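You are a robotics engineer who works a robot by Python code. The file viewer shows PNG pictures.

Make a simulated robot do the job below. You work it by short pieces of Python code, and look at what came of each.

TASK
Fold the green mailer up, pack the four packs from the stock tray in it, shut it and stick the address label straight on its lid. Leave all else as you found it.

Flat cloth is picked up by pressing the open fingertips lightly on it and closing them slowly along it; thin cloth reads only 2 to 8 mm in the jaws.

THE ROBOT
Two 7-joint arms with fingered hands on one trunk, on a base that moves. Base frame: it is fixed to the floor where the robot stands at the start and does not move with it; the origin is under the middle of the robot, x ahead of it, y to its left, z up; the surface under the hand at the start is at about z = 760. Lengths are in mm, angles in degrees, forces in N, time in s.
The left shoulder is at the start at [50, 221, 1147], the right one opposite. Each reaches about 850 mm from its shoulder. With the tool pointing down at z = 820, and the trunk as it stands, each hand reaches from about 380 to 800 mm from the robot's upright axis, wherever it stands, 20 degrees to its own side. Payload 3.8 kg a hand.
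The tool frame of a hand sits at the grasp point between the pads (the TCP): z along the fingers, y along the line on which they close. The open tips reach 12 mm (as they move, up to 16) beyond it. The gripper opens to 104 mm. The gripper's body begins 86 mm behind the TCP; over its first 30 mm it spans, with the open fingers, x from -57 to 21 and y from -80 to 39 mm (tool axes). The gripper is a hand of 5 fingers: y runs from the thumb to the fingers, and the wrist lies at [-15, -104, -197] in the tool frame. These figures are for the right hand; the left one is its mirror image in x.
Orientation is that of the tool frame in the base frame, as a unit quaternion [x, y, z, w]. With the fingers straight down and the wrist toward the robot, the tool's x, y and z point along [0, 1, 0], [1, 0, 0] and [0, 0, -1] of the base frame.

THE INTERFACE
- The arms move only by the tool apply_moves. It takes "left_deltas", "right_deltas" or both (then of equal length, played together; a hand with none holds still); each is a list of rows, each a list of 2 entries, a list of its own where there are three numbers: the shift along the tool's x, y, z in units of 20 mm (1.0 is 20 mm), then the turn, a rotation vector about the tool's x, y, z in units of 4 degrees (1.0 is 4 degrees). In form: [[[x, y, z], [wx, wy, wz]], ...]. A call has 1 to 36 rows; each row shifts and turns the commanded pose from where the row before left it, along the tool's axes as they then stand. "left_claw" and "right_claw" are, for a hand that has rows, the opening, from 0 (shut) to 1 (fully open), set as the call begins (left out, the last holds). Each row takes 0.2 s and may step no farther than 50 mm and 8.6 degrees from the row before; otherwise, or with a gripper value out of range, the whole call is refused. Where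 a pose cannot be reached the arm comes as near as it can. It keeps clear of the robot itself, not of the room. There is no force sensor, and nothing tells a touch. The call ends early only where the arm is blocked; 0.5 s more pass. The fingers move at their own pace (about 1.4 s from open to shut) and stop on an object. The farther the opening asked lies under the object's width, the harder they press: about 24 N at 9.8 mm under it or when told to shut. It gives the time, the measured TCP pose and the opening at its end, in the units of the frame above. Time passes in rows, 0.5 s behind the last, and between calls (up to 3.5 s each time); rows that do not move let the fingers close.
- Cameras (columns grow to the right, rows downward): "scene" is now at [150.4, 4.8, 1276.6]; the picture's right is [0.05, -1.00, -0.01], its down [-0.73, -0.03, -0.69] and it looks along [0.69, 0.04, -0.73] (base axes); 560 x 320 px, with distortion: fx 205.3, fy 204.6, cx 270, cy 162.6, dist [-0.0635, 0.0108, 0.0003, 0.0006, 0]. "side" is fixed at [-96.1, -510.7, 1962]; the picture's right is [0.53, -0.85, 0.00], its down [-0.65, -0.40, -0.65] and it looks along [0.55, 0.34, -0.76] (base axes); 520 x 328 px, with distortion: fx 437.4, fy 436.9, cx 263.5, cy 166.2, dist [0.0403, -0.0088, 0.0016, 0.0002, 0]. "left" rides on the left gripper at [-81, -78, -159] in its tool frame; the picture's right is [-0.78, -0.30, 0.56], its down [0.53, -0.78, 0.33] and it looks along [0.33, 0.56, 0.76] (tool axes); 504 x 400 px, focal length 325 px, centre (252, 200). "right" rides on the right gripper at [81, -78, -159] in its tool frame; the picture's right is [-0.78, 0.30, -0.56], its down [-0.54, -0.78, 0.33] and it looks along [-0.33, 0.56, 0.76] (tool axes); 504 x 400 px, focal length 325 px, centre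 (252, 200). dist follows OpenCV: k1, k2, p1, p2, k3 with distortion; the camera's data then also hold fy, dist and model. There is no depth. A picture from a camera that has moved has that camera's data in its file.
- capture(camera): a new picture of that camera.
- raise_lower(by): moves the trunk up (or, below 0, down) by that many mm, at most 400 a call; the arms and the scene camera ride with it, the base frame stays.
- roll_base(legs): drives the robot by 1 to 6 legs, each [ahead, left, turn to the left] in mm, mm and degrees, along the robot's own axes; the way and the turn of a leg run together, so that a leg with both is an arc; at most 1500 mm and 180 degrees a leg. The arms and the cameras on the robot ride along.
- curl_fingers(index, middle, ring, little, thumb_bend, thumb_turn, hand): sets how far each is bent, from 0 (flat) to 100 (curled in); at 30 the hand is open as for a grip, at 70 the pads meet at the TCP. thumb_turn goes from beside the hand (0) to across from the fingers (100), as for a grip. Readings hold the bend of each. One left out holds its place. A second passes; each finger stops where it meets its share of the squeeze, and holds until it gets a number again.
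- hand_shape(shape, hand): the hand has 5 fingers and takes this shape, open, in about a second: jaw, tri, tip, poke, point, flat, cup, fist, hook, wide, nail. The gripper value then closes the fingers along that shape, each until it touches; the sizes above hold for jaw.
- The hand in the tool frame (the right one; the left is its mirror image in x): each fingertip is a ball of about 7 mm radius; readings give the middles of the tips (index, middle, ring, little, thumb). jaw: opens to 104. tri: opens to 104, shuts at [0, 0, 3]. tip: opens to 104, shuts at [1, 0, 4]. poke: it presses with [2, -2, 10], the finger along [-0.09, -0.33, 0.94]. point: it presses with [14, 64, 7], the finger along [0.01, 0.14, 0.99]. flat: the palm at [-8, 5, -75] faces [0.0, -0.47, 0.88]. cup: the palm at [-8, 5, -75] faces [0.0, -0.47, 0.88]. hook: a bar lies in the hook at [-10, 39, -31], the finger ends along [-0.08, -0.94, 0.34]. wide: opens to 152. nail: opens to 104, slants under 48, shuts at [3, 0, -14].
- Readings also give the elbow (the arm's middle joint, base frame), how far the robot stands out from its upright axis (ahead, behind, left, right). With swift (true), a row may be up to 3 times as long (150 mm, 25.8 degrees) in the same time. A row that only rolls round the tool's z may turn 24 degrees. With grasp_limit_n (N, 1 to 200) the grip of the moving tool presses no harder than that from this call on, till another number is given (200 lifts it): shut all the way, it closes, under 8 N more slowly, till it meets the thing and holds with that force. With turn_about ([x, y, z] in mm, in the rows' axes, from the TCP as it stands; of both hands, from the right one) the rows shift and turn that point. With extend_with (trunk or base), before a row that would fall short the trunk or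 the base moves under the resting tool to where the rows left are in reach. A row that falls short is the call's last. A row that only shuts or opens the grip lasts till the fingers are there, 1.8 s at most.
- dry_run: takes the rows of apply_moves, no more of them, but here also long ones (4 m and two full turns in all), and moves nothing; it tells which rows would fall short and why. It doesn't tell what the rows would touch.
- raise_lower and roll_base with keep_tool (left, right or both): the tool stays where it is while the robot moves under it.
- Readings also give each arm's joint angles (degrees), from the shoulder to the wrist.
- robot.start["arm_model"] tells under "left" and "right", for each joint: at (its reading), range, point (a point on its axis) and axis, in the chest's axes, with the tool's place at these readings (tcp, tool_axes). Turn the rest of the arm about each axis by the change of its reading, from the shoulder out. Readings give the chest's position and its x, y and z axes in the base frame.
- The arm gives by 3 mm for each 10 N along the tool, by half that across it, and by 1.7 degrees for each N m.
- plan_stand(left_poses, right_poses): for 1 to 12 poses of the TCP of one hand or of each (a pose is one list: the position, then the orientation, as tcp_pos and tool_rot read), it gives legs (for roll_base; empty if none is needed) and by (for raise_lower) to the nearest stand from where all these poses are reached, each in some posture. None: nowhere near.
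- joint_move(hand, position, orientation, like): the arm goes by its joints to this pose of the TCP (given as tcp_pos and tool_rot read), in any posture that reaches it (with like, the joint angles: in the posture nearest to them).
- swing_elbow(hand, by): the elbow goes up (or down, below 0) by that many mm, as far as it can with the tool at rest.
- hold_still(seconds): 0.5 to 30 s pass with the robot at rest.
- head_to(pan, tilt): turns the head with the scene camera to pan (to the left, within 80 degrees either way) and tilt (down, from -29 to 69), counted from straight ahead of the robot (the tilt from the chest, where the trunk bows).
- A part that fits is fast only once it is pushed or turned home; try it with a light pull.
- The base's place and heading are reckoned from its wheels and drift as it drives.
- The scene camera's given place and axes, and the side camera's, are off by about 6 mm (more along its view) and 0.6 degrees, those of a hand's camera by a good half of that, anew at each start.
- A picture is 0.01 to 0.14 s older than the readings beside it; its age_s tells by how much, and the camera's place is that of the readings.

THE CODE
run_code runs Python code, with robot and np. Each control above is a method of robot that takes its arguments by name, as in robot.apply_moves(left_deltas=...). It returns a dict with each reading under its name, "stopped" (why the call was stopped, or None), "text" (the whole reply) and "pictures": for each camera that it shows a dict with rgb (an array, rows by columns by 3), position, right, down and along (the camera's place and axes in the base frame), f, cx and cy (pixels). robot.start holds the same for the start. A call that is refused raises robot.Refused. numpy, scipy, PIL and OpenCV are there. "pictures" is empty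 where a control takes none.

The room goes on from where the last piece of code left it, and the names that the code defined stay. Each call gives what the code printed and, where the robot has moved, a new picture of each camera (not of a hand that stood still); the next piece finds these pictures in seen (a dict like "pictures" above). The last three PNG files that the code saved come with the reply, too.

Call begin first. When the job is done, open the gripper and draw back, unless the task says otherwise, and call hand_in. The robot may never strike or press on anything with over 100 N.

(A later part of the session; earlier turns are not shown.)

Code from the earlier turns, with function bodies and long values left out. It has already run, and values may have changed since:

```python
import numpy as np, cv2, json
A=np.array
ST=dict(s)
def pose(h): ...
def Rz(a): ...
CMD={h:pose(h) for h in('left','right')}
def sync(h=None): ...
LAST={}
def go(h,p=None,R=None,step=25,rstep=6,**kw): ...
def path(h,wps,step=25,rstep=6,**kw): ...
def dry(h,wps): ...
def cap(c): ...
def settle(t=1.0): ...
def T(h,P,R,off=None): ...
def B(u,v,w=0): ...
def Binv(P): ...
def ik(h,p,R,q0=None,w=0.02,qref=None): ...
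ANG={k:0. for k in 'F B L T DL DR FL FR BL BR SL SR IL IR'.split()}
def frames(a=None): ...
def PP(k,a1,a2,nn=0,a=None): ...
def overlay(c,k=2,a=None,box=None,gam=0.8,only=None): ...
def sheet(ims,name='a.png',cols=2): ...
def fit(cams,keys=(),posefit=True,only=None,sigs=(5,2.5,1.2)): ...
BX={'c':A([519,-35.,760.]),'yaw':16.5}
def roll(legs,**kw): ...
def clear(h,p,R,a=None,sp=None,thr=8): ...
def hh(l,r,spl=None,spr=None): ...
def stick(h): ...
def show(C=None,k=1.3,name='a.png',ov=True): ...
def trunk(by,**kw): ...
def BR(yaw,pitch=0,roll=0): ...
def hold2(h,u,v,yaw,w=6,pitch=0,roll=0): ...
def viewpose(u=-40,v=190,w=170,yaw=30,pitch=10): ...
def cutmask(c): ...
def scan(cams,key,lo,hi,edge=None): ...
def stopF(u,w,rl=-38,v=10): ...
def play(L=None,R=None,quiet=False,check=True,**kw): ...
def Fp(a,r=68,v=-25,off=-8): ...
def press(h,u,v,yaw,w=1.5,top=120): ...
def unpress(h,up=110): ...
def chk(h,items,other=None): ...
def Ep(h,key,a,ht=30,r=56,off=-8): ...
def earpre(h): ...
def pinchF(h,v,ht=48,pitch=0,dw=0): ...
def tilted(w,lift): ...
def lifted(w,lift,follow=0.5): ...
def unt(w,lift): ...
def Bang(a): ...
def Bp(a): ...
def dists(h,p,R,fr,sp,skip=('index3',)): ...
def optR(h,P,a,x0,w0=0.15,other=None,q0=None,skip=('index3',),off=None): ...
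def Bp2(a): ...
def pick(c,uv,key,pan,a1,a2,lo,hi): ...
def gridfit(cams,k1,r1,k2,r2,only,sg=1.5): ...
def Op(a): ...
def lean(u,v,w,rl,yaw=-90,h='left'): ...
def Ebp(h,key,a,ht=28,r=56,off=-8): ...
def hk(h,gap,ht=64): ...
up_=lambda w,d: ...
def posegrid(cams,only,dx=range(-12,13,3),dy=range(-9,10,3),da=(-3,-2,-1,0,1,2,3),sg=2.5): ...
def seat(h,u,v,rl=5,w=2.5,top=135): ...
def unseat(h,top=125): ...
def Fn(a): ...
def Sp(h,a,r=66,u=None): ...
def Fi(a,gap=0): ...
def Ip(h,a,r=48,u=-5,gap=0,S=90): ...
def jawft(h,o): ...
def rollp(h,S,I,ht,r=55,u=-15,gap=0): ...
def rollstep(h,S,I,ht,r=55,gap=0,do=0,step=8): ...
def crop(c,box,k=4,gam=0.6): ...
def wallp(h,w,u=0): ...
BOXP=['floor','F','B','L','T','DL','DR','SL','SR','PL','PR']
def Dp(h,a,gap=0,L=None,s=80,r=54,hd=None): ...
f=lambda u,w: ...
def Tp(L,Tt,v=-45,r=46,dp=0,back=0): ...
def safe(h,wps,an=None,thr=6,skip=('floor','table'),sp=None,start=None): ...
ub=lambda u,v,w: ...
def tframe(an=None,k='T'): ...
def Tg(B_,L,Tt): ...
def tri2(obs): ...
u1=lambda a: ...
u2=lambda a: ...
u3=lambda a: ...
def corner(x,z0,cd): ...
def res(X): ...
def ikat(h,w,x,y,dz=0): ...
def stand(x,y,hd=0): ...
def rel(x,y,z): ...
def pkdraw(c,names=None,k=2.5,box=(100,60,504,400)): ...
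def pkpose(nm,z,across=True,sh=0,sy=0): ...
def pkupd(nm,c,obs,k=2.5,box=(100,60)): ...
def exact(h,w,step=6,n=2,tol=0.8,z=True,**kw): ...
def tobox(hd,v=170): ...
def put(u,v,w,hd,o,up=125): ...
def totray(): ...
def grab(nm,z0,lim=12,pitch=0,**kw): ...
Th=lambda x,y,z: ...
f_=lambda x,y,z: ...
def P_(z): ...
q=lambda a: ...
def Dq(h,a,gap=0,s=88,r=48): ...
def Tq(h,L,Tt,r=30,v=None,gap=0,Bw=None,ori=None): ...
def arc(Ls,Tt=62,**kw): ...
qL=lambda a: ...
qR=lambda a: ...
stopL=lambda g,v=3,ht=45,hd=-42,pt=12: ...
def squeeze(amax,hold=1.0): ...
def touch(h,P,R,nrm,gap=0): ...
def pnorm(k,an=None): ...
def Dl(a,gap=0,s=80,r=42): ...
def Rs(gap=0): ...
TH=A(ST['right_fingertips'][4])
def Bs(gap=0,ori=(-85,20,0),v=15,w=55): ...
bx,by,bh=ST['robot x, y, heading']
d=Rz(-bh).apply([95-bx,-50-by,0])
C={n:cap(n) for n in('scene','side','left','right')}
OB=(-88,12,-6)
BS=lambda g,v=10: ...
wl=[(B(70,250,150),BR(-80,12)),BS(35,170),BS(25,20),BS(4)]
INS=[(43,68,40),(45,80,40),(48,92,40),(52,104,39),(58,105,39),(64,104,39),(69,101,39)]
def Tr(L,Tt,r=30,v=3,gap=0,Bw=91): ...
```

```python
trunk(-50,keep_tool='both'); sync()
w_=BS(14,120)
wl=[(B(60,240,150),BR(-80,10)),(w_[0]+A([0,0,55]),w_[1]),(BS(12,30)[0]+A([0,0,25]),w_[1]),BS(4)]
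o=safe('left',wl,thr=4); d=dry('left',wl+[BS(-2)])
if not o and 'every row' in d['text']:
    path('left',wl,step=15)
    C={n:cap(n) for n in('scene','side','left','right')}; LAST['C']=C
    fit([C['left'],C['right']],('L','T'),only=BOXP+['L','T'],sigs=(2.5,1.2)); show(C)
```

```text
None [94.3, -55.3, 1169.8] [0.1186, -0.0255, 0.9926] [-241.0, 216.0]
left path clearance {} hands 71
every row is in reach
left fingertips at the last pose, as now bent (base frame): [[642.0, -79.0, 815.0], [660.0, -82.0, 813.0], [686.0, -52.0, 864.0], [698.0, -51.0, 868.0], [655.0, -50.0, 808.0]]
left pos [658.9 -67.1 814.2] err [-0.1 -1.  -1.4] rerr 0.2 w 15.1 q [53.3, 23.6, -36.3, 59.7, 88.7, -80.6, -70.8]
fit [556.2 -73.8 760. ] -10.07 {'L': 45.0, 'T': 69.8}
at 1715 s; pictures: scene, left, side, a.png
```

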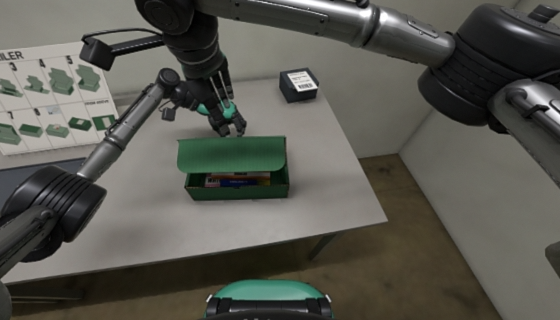

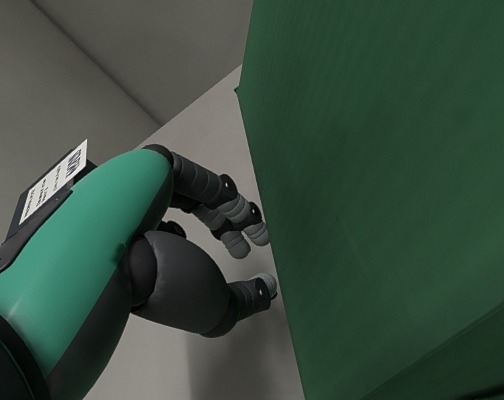

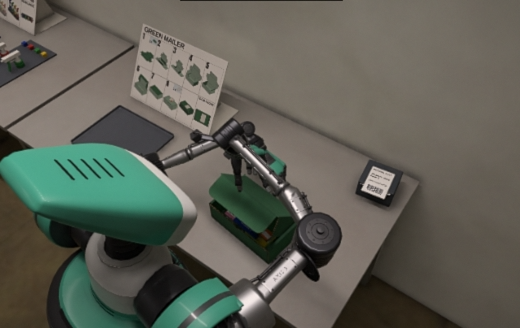

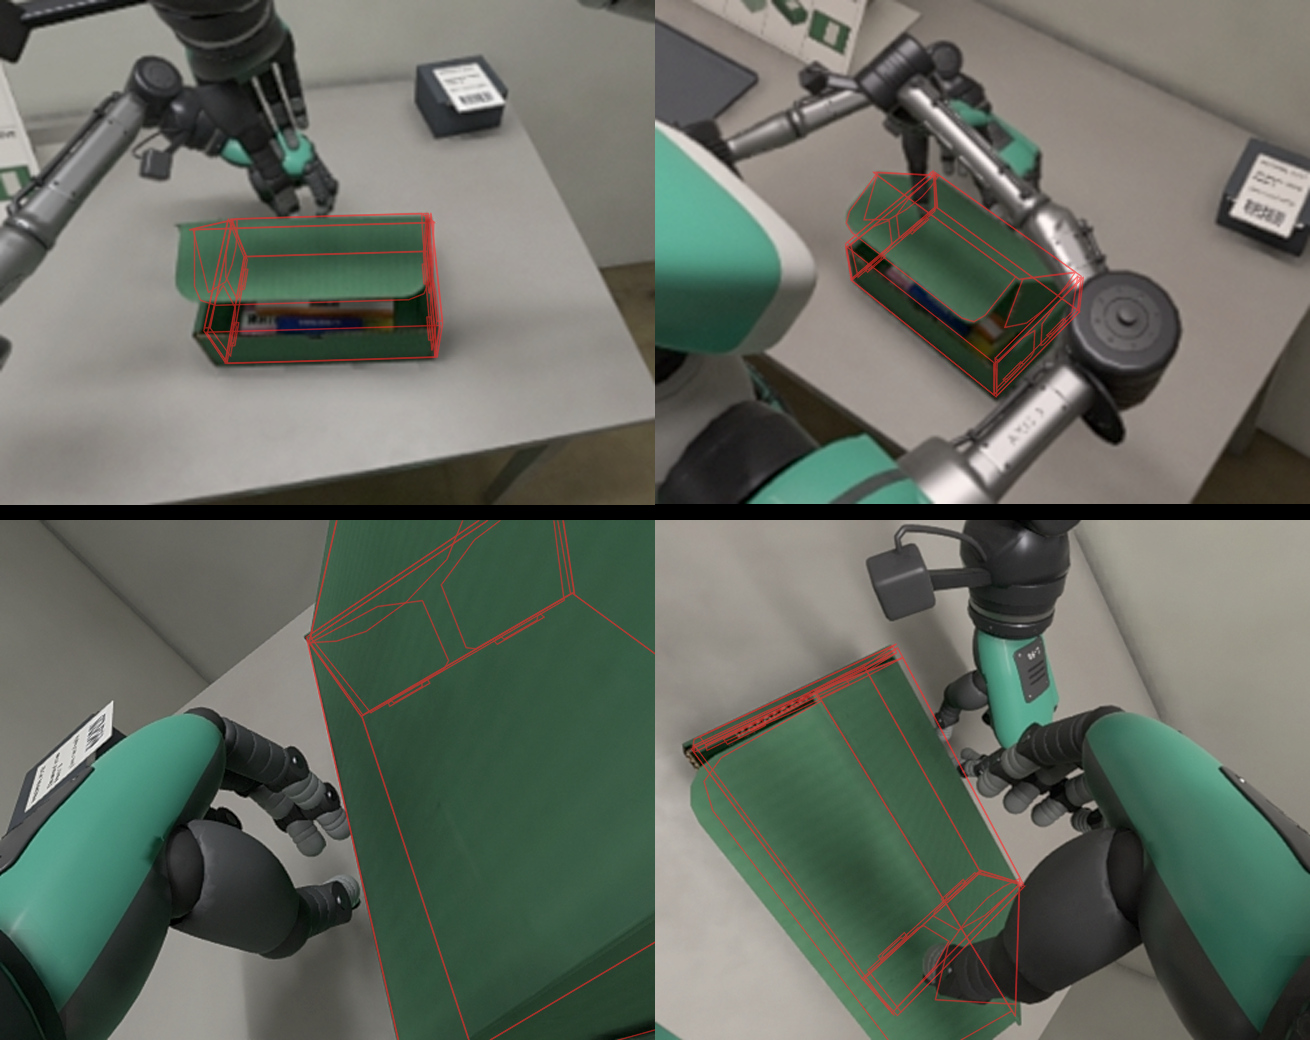

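```python
BX['c'][:2]=[553.9,-73.2]; BX['yaw']=-10.2; ANG.update(L=42.6,T=68)
go('left',*BS(-3),step=4)
wr=[Tr(42,68,r=42,gap=25)[0],Tr(42,68,r=42,gap=6)[0]]
o=safe('right',wr,thr=4)
if not o:
    path('right',wr,step=12)
    C={n:cap(n) for n in('scene','side','left','right')}; LAST['C']=C
    fit([C['right']],('L','T'),only=BOXP+['L','T'],sigs=(2.5,1.2)); show(C)
```

```text
left pos [652.8 -65.4 814.1] err [ 0.7 -0.5 -1.5] rerr 0.2 w 15.1 q [51.9, 24.6, -36.1, 62.5, 88.7, -80.4, -69.7]
right path clearance {} hands 71
right pos [532.9 -53.2 951. ] err [ 2.2 -1.4 -2.3] rerr 0.2 w 73.1 q [93.1, 11.2, -89.5, 108.2, 47.8, -92.0, 74.5]
fit [551.7 -72.1 760. ] -9.78 {'L': 44.3, 'T': 64.8}
at 1717 s; pictures: scene, right, left, side, a.png
```

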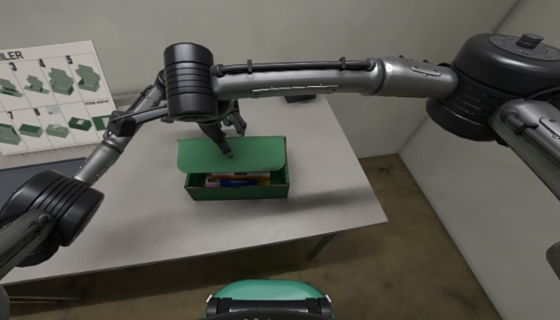

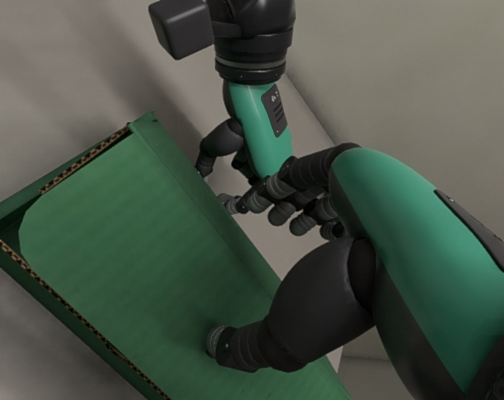

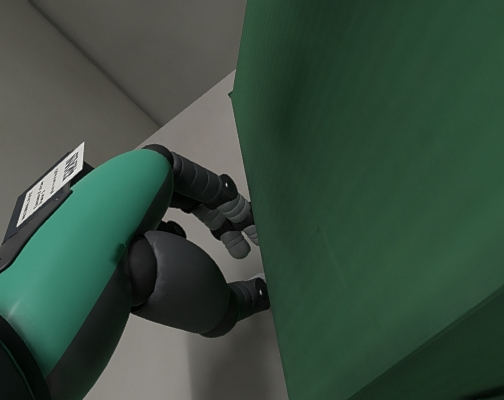

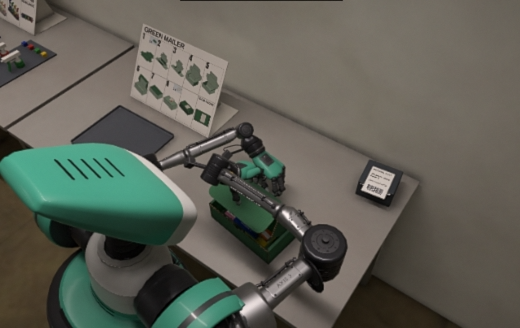

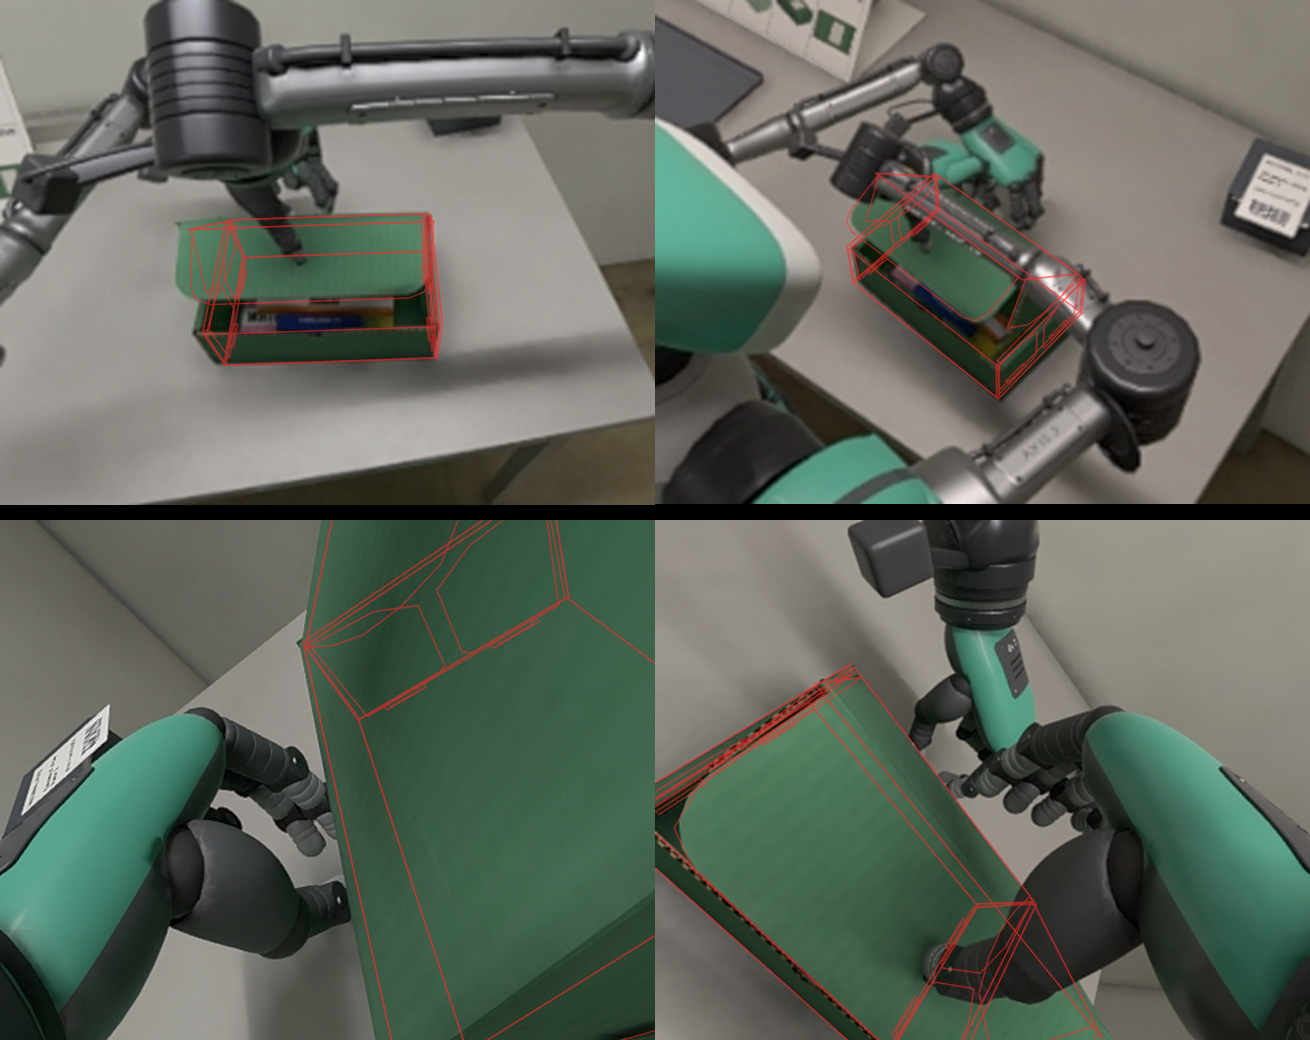

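```python
s0=cap('right')
p,R=CMD['left']; go('left',p+ub(-3,0,0),R,quiet=True)
s1=cap('right')
g0=cv2.cvtColor(s0['rgb'],cv2.COLOR_RGB2GRAY).astype(np.float32); g1=cv2.cvtColor(s1['rgb'],cv2.COLOR_RGB2GRAY).astype(np.float32)
print('shift',cv2.phaseCorrelate(g0[100:260,0:170],g1[100:260,0:170]))
BX['c'][:2]=[552.5,-72.5]; BX['yaw']=-10.0
path('right',[Tr(L,t,r)[0] for L,t,r in[(43,68,42),(45,80,41),(48,91,41)]],step=6); print(ST['right_fingertips'][4],ST['left_fingertips'][0])
ANG.update(L=48,T=90)
C={n:cap(n) for n in('scene','side','left','right')}; LAST['C']=C
gridfit([C['right'],C['side']],'L',np.arange(42,60,1.5),'T',np.arange(75,105,3.),['L','T'])
fit([C['right'],C['side']],('L','T'),only=BOXP+['L','T'],sigs=(2.5,1.2)); show(C)
```

```text
shift ((-1.1151304415700594, 0.5700789129825239), 1.0139199831750658)
right pos [527.5 -51.3 927.6] err [-0.3 -0.5  1.3] rerr 0.3 w 74.8 q [92.3, 11.1, -97.9, 114.5, 32.6, -92.4, 84.2]
[-0.1, -46.1, 2.7] [-8.0, 14.7, 4.2]
[(np.float32(1.512), np.float64(57.0), np.float64(90.0)), (np.float32(1.509), np.float64(55.5), np.float64(87.0)), (np.float32(1.503), np.float64(57.0), np.float64(87.0))]
fit [552.6 -72.9 760. ] -9.65 {'L': 56.2, 'T': 88.1}
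at 1719 s; pictures: scene, right, side, a.png
```

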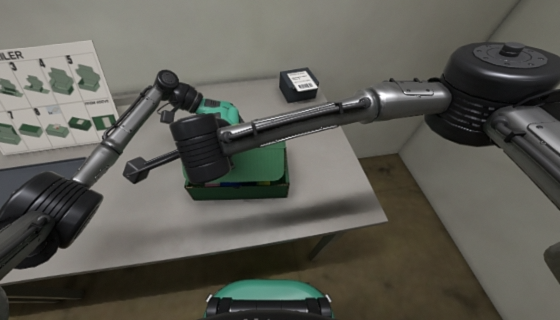

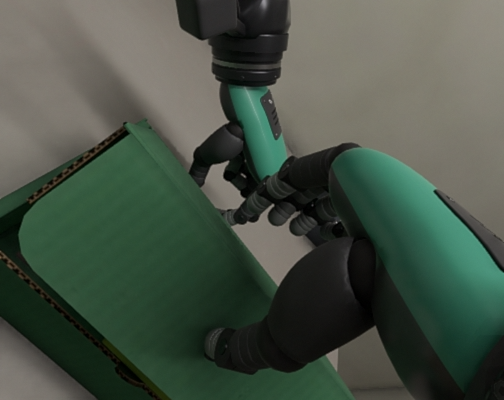

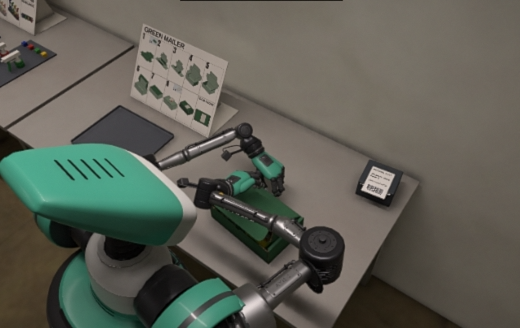

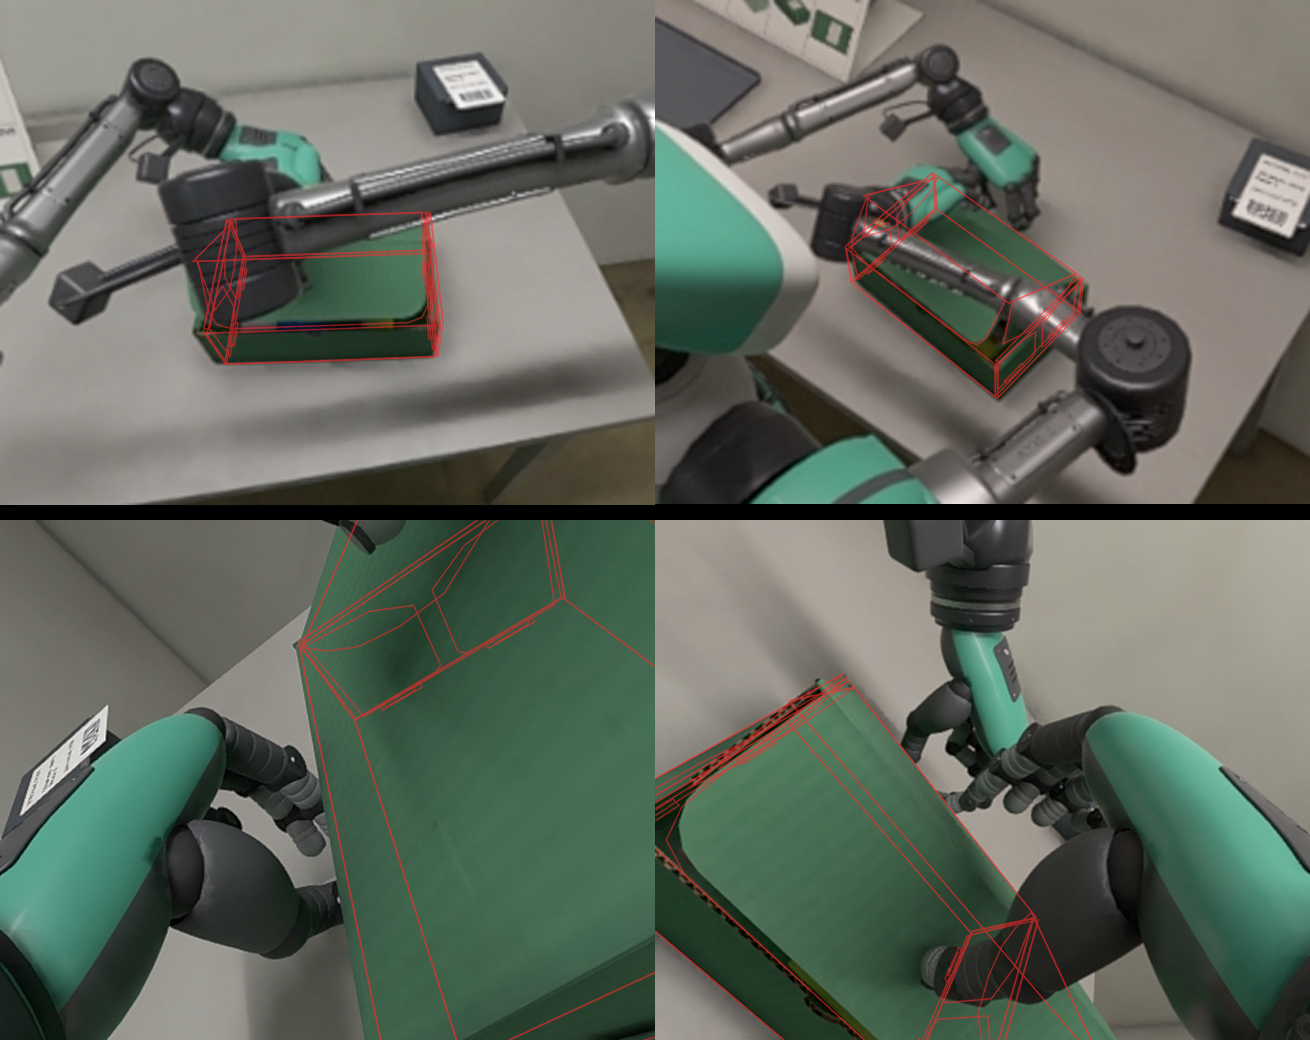

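```python
BX['c'][:2]=[552.5,-72.5]; BX['yaw']=-10.0
c=C['right']
print(pick(c,(126,124),'L','L',115,153,40,70))
ANG['L']=float(pick(c,(126,124),'L','L',115,153,40,70)[0]); ANG['T']=88
fit([C['right']],('L','T'),posefit=False,only=['T'],sigs=(1.8,1.2))
print('thumb in box frame',Binv(pose('right')[0]+pose('right')[1].apply(ST['right_fingertips'][4])).round(1))
o,e1,e2,n,_=frames()['T']; Q=Binv(pose('right')[0]+pose('right')[1].apply(ST['right_fingertips'][4]))-o; print('r,n',Q@e2,Q@n)
sheet([overlay(c,3,box=(0,100,300,400),only=['T','F','L']),crop(c,(0,100,300,400),3),overlay(C['side'],9,box=(240,195,310,275),only=['T','F','L','SR']),overlay(C['scene'],6,box=(175,130,305,210),only=['T','F','L','SR'])])
```

```text
(np.float64(51.5), np.float64(4.2))
fit [552.5 -72.5 760. ] -10.0 {'L': 56.2, 'T': 86.2}
thumb in box frame [-70.8   3.1 155.6]
r,n 18.113655102892416 -13.285256903511561
at 1719 s; pictures: a.png
```

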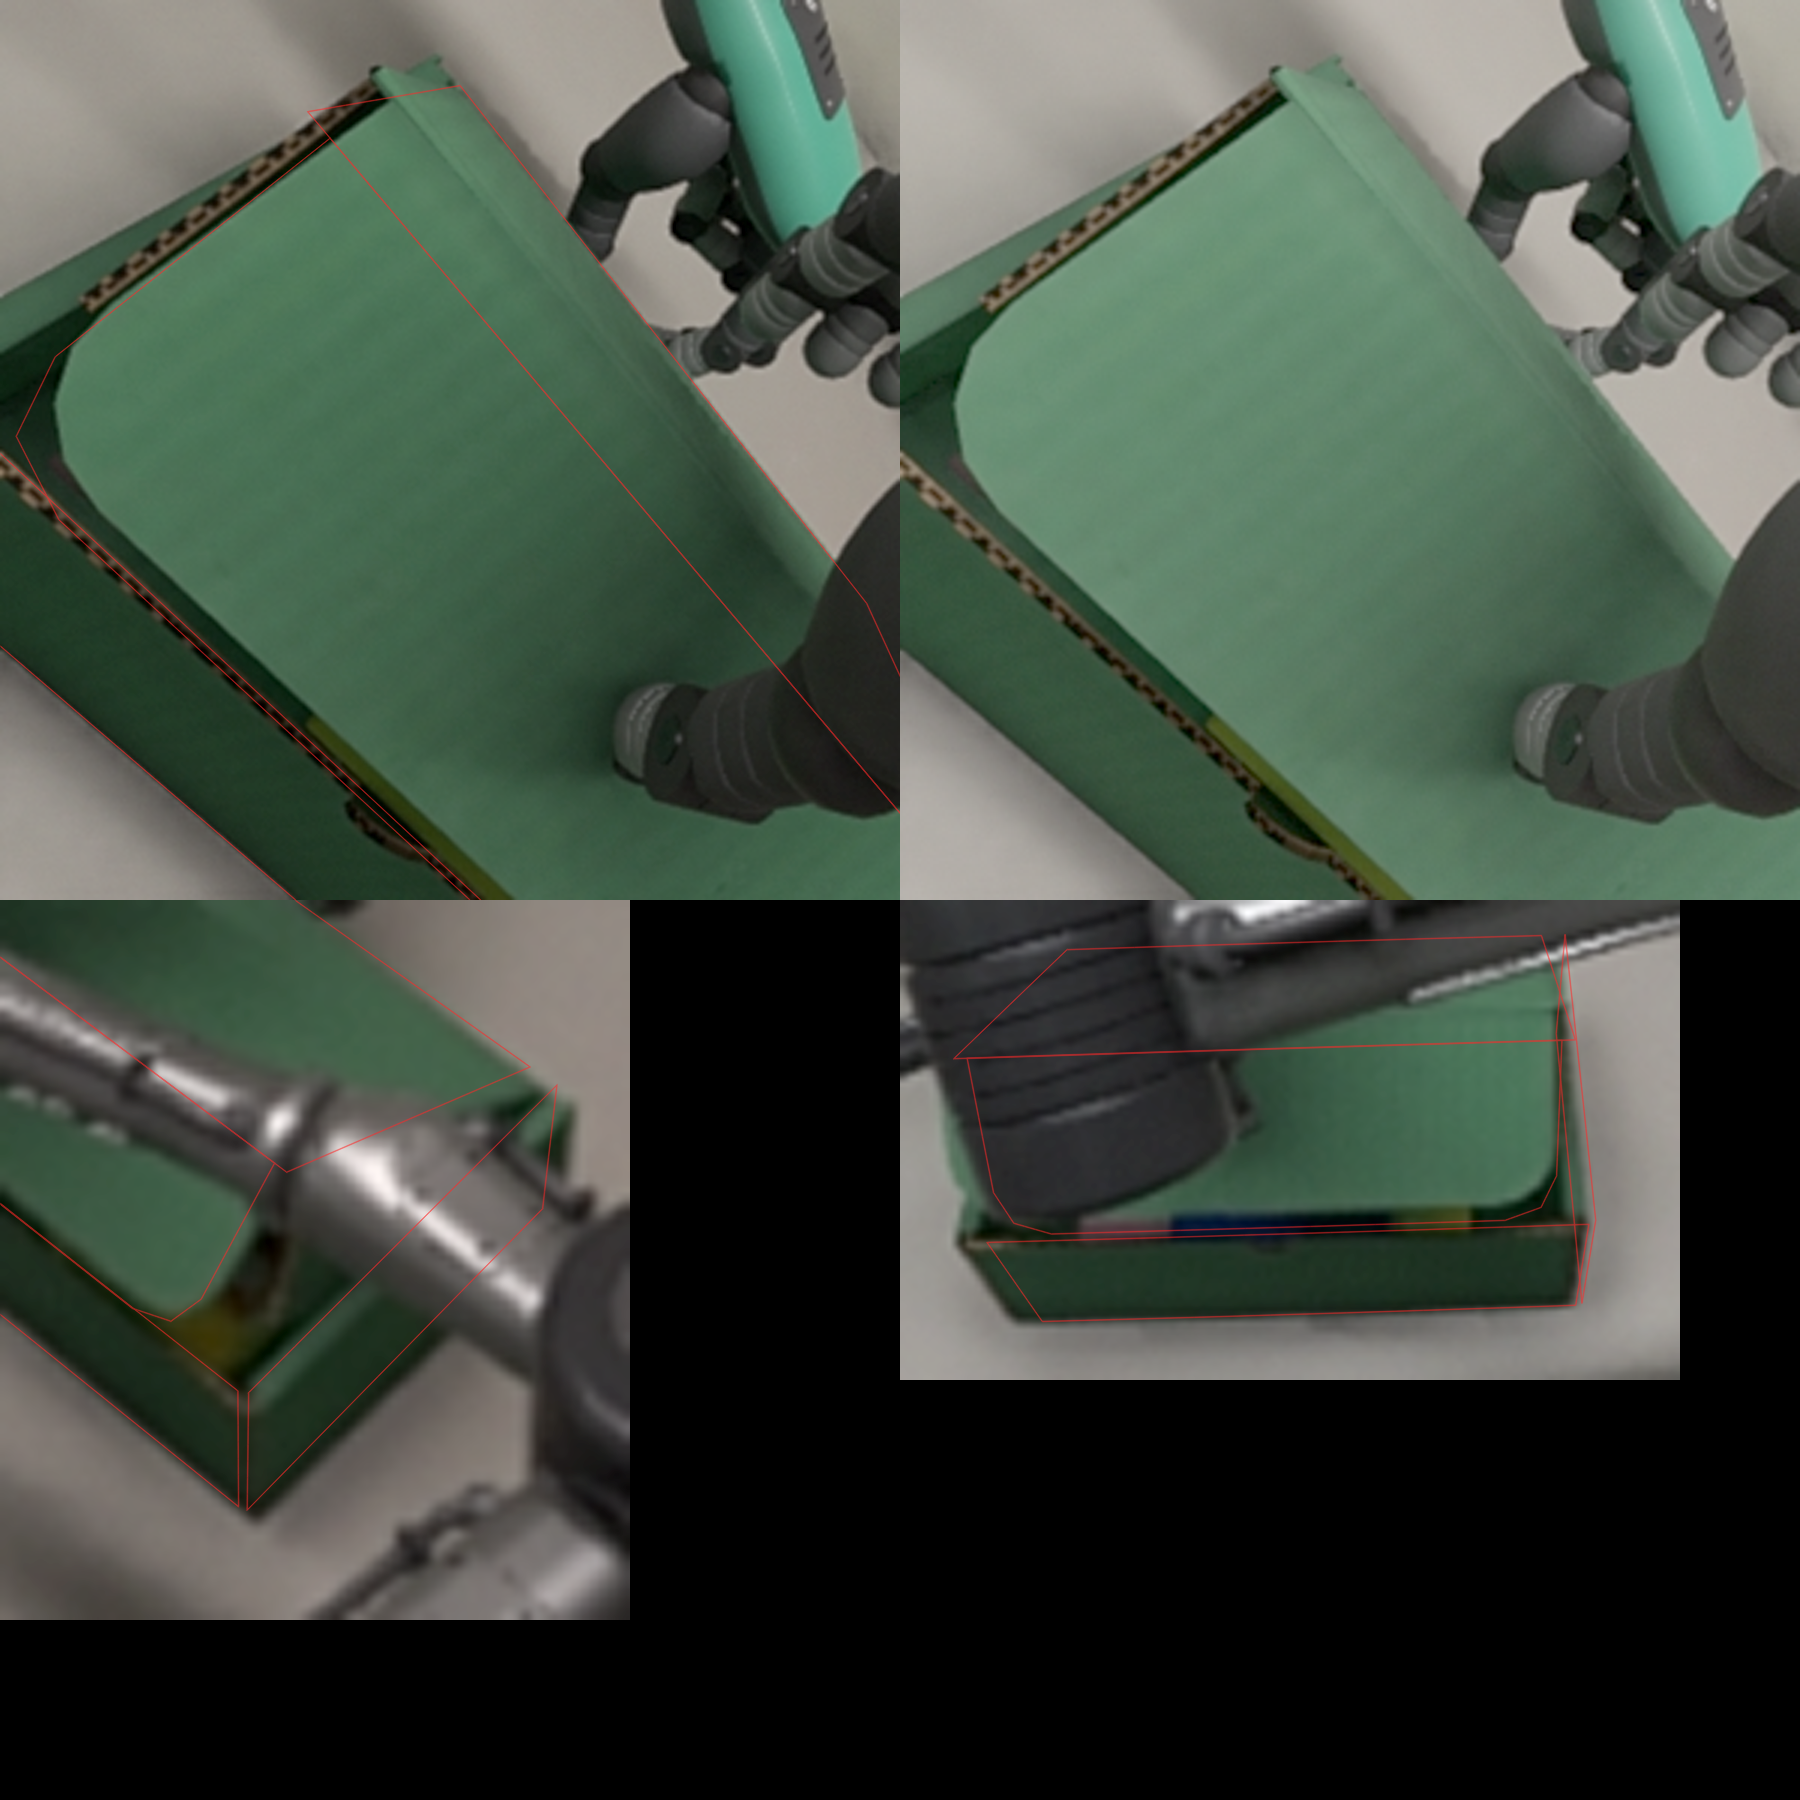

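```python
def thumbT(L):
    Q=Binv(pose('right')[0]+pose('right')[1].apply(ST['right_fingertips'][4])); best=None
    for t in np.arange(60,125,0.25):
        o,e1,e2,n,_=frames({'L':L,'T':t})['T']; d=abs((Q-o)@n+9.5)
        if best is None or d<best[0]: best=(d,t,(Q-o)@e2)
    return best[1],round(float(best[2]),1),Binv(PP('T',0,72,-1.5,{'L':L,'T':best[1]})).round(1)
print(thumbT(51.3))
path('right',[Tr(L,t,r)[0] for L,t,r in[(52,96,32),(53,108,32)]],step=5); print(ST['right_fingertips'][4],ST['left_fingertips'][0])
ANG.update(L=53,T=102)
C={n:cap(n) for n in('scene','side','left','right')}; LAST['C']=C; c=C['right']
print([(L,thumbT(L)) for L in(52,54,56)])
sheet([overlay(c,3,box=(0,60,300,400),only=['T','F','L','DL']),overlay(C['scene'],6,box=(175,130,305,210),only=['T','F','L','SR'])])
```

```text
(np.float64(85.0), 32.4, array([-91.8,   0. , 121.1]))
right pos [529.9 -51.9 919.8] err [-1.8 -0.6 -0.5] rerr 0.3 w 74.0 q [92.0, 10.0, -103.4, 116.6, 21.4, -94.5, 89.2]
[0.0, -44.6, 3.1] [-9.2, 14.6, 4.4]
[(52, (np.float64(106.5), 35.8, array([-69.6,  -0. , 104.6]))), (54, (np.float64(107.25), 30.2, array([-69.5,   0. ,  99. ]))), (56, (np.float64(108.75), 24.6, array([-68.3,   0. ,  93.3])))]
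at 1720 s; pictures: scene, right, side, a.png
```

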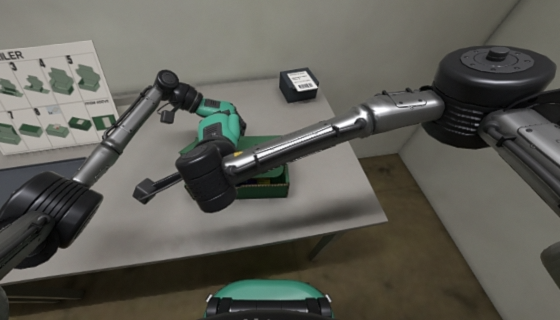

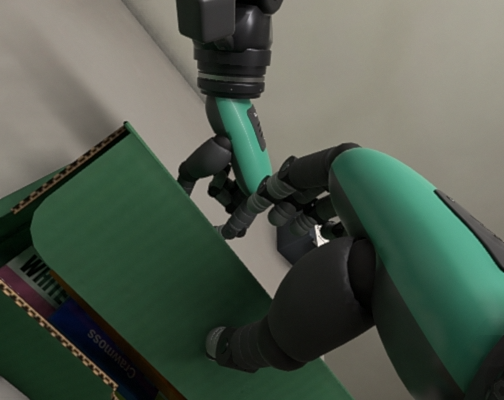

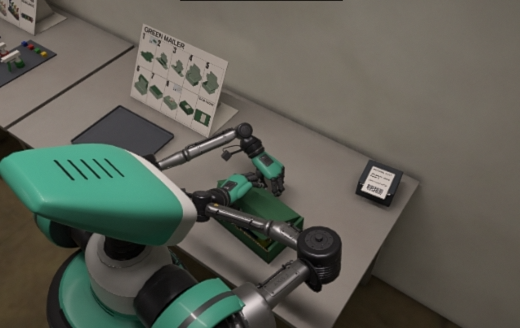

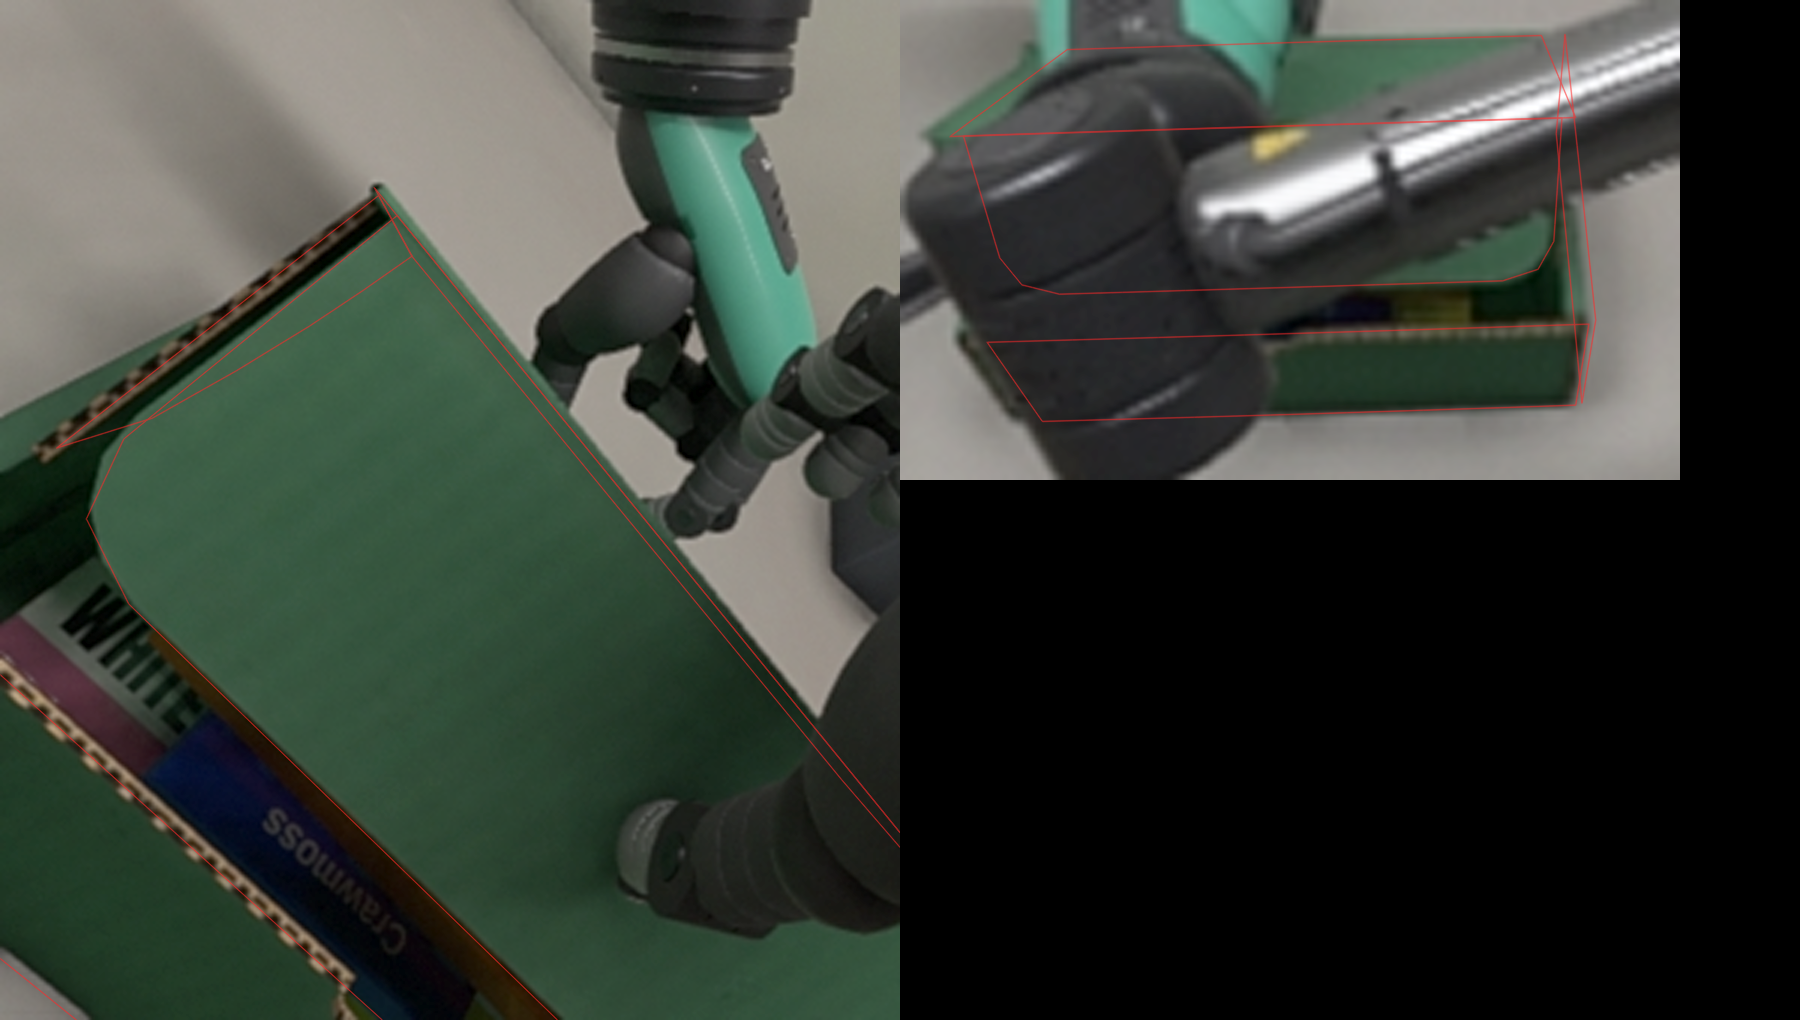

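```python
path('right',[Tr(L,t,r)[0] for L,t,r in[(58,108.5,32),(62,108.5,32),(66,108,32)]],step=5); print(ST['right_fingertips'][4],ST['left_fingertips'][0])
ANG.update(L=66,T=102)
C={n:cap(n) for n in('scene','side','left','right')}; LAST['C']=C; c=C['right']
print([(L,thumbT(L)) for L in(64,66,68)])
sheet([overlay(c,3,box=(0,60,300,400),only=['T','F','L','DL']),crop(c,(0,60,300,400),3),overlay(C['scene'],6,box=(175,130,305,210),only=['T','F','L','SR']),crop(C['side'],(240,195,310,275),6)])
```

```text
right pos [518.6 -50.  887.5] err [-2.1 -0.7 -0.9] rerr 0.6 w 72.7 q [89.2, 8.0, -108.9, 115.8, 15.3, -95.7, 93.4]
[-0.4, -43.7, 2.9] [-8.2, 14.9, 3.4]
[(64, (np.float64(106.75), 37.6, array([-71.3,  -0. ,  73. ]))), (66, (np.float64(107.25), 32.1, array([-70.4,  -0. ,  67.7]))), (68, (np.float64(108.5), 26.5, array([-68.3,   0. ,  62.4])))]
at 1722 s; pictures: scene, right, side
```

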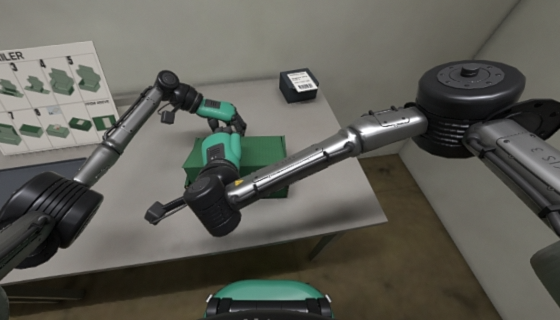

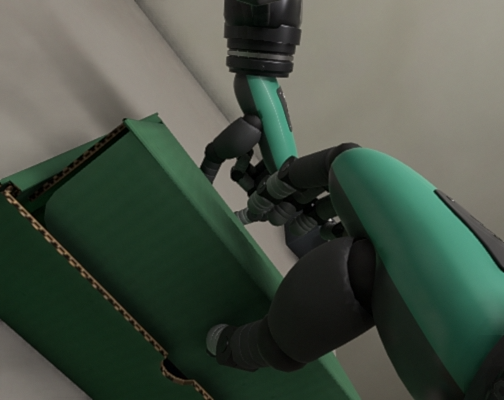

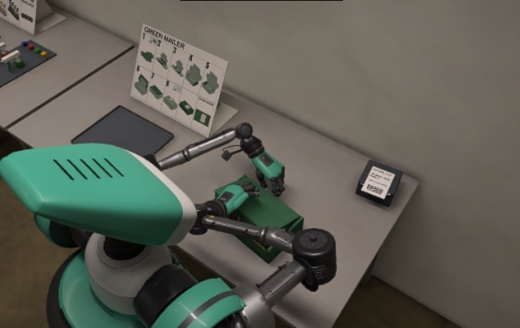

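```python
w=Tr(72,102,32)[0]; print(clear('right',*w,{'L':72,'T':100},thr=10))
path('right',[Tr(69,106,32)[0],w,(w[0]+ub(-8,0,0),w[1]),(w[0]+ub(-22,0,2),w[1])],step=5); print(ST['right_fingertips'][4],ST['right_fingertips'][0])
ANG.update(L=72,T=97)
C={n:cap(n) for n in('scene','side','left','right')}; LAST['C']=C; c=C['right']
show(C)
```

```text
{'F': ('thumb3', 5.8), 'T': ('thumb3', -2.3)}
right pos [494.8 -45.1 875.1] err [ 1.2 -0.6 -0.3] rerr 0.3 w 72.6 q [87.6, 6.3, -111.2, 117.8, 13.4, -99.3, 96.3]
[0.3, -45.4, 3.1] [5.9, 42.7, 4.8]
at 1724 s; pictures: scene, right, side, a.png
```

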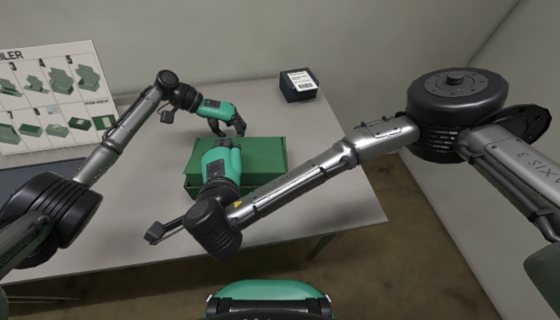

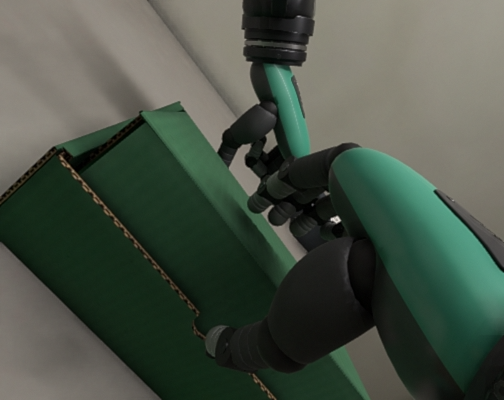

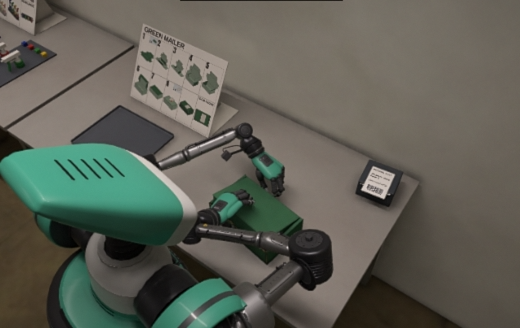

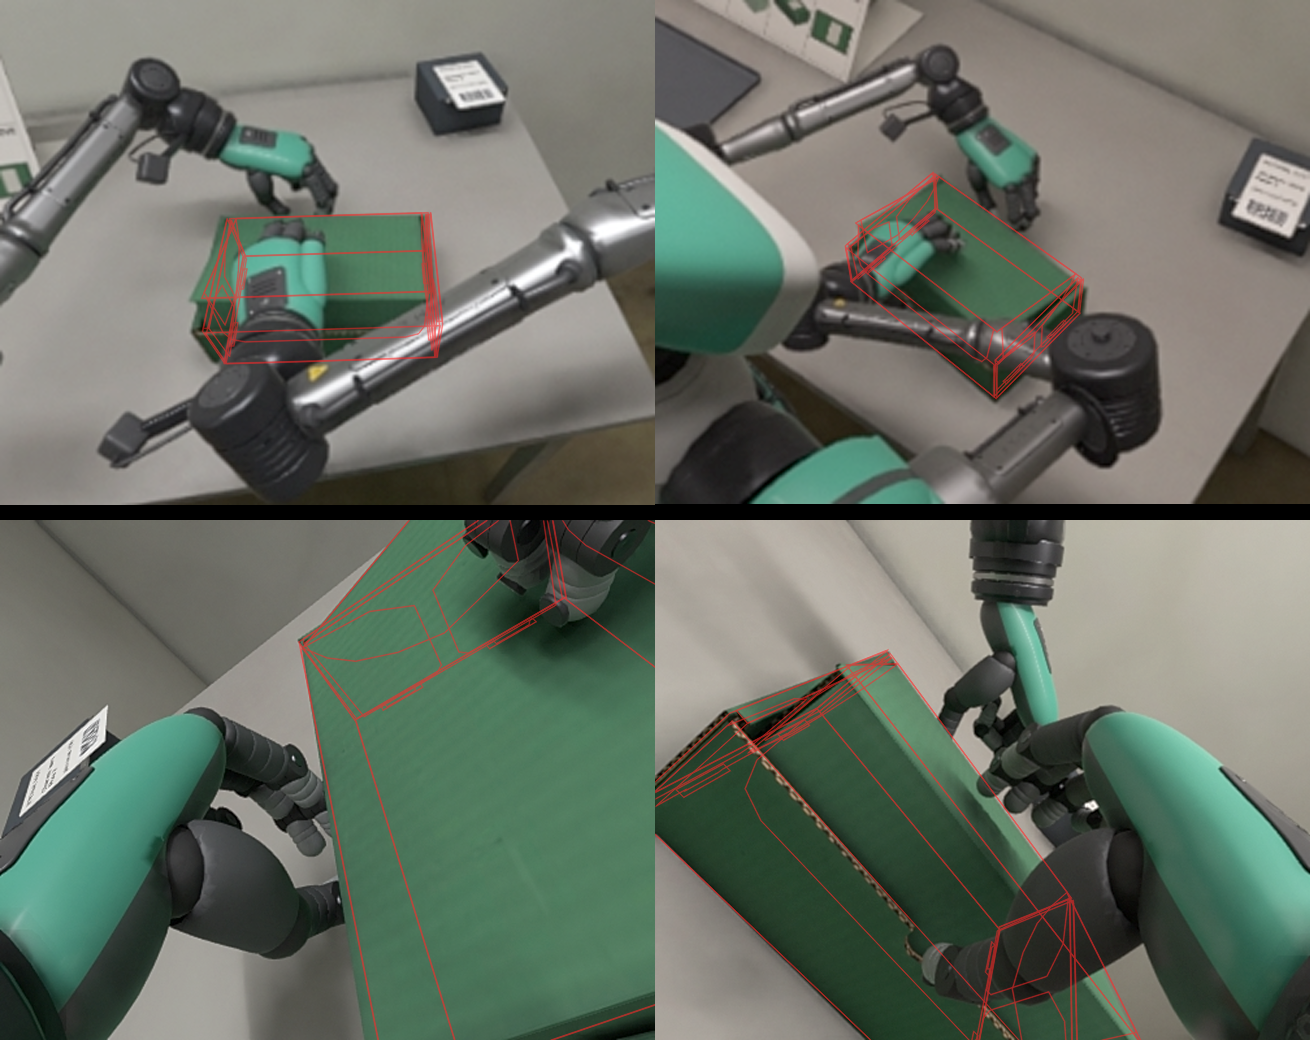

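```python
RP=BR(10,14,-2)
def Lp(L,gap=0,s=125):
    an={'L':L,'T':min(98,85.6+(90-L)*0.7)}; return touch('right',PP('L',-3,s,-1.5,an),RP,pnorm('L',an),gap),an
chk('right',[((L,),)+Lp(L) for L in(72,80,88,92)])
p,R=CMD['right']
wr=[(p+ub(-8,0,12),R),Lp(72,10)[0]]
o=safe('right',wr,thr=3)
if not o:
    path('right',wr,step=10)
    for L in(76,82,86,89):
        go('right',*Lp(L)[0],step=5); print(L,ST['right_fingertips'][:2])
    ANG.update(L=88,T=87)
    C={n:cap(n) for n in('scene','side','left','right')}; LAST['C']=C; show(C)
```

```text
(72,) {'L': ('index3', 0.5)} (117, 'index1', 'middle3')  [  86   18 -105  126   20  -93  100] 
(80,) {'L': ('index3', 0.5)} (119, 'index1', 'ring2')  [  83   18 -106  126   17  -93  101] 
(88,) {'L': ('index3', 0.5)} (119, 'index1', 'ring2')  [  82   17 -108  124   15  -92  102] 
(92,) {'L': ('index3', 0.5)} (118, 'index1', 'ring2') {'B': ('index3', -2.6), 'L': ('index2', 1.4)} [  81   17 -109  123   14  -92  102] 
right path clearance {} hands 94
right pos [475.8 -69.7 887.4] err [ 0.5 -2.4 -1.1] rerr 0.3 w 72.5 q [85.8, 18.8, -103.1, 126.7, 21.2, -93.0, 99.0]
right pos [469.9 -65.6 870.5] err [ 0.3  0.7 -0.1] rerr 0.3 w 70.6 q [85.0, 17.8, -106.1, 126.0, 18.8, -92.8, 101.2]
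76 [[6.3, 44.3, 2.9], [-10.8, 43.6, 3.4]]
right pos [466.8 -66.8 853.8] err [ 1.4 -0.9 -1.7] rerr 0.4 w 72.3 q [83.4, 17.6, -107.8, 125.3, 16.4, -92.4, 102.1]
82 [[6.0, 42.7, 4.3], [-10.8, 43.6, 3.4]]
right pos [465.9 -66.6 847.7] err [ 1.2 -1.1 -0.9] rerr 0.4 w 71.9 q [82.6, 17.4, -108.5, 124.7, 15.4, -92.2, 102.5]
86 [[6.0, 42.7, 4.3], [-10.7, 42.6, 3.8]]
right pos [466.6 -66.2 841.3] err [ 2.1 -0.8 -0.6] rerr 0.4 w 70.3 q [82.0, 17.3, -109.1, 124.0, 14.6, -91.7, 102.7]
89 [[6.0, 43.3, 3.7], [-10.7, 42.6, 3.8]]
at 1730 s; pictures: scene, right, side, a.png
```

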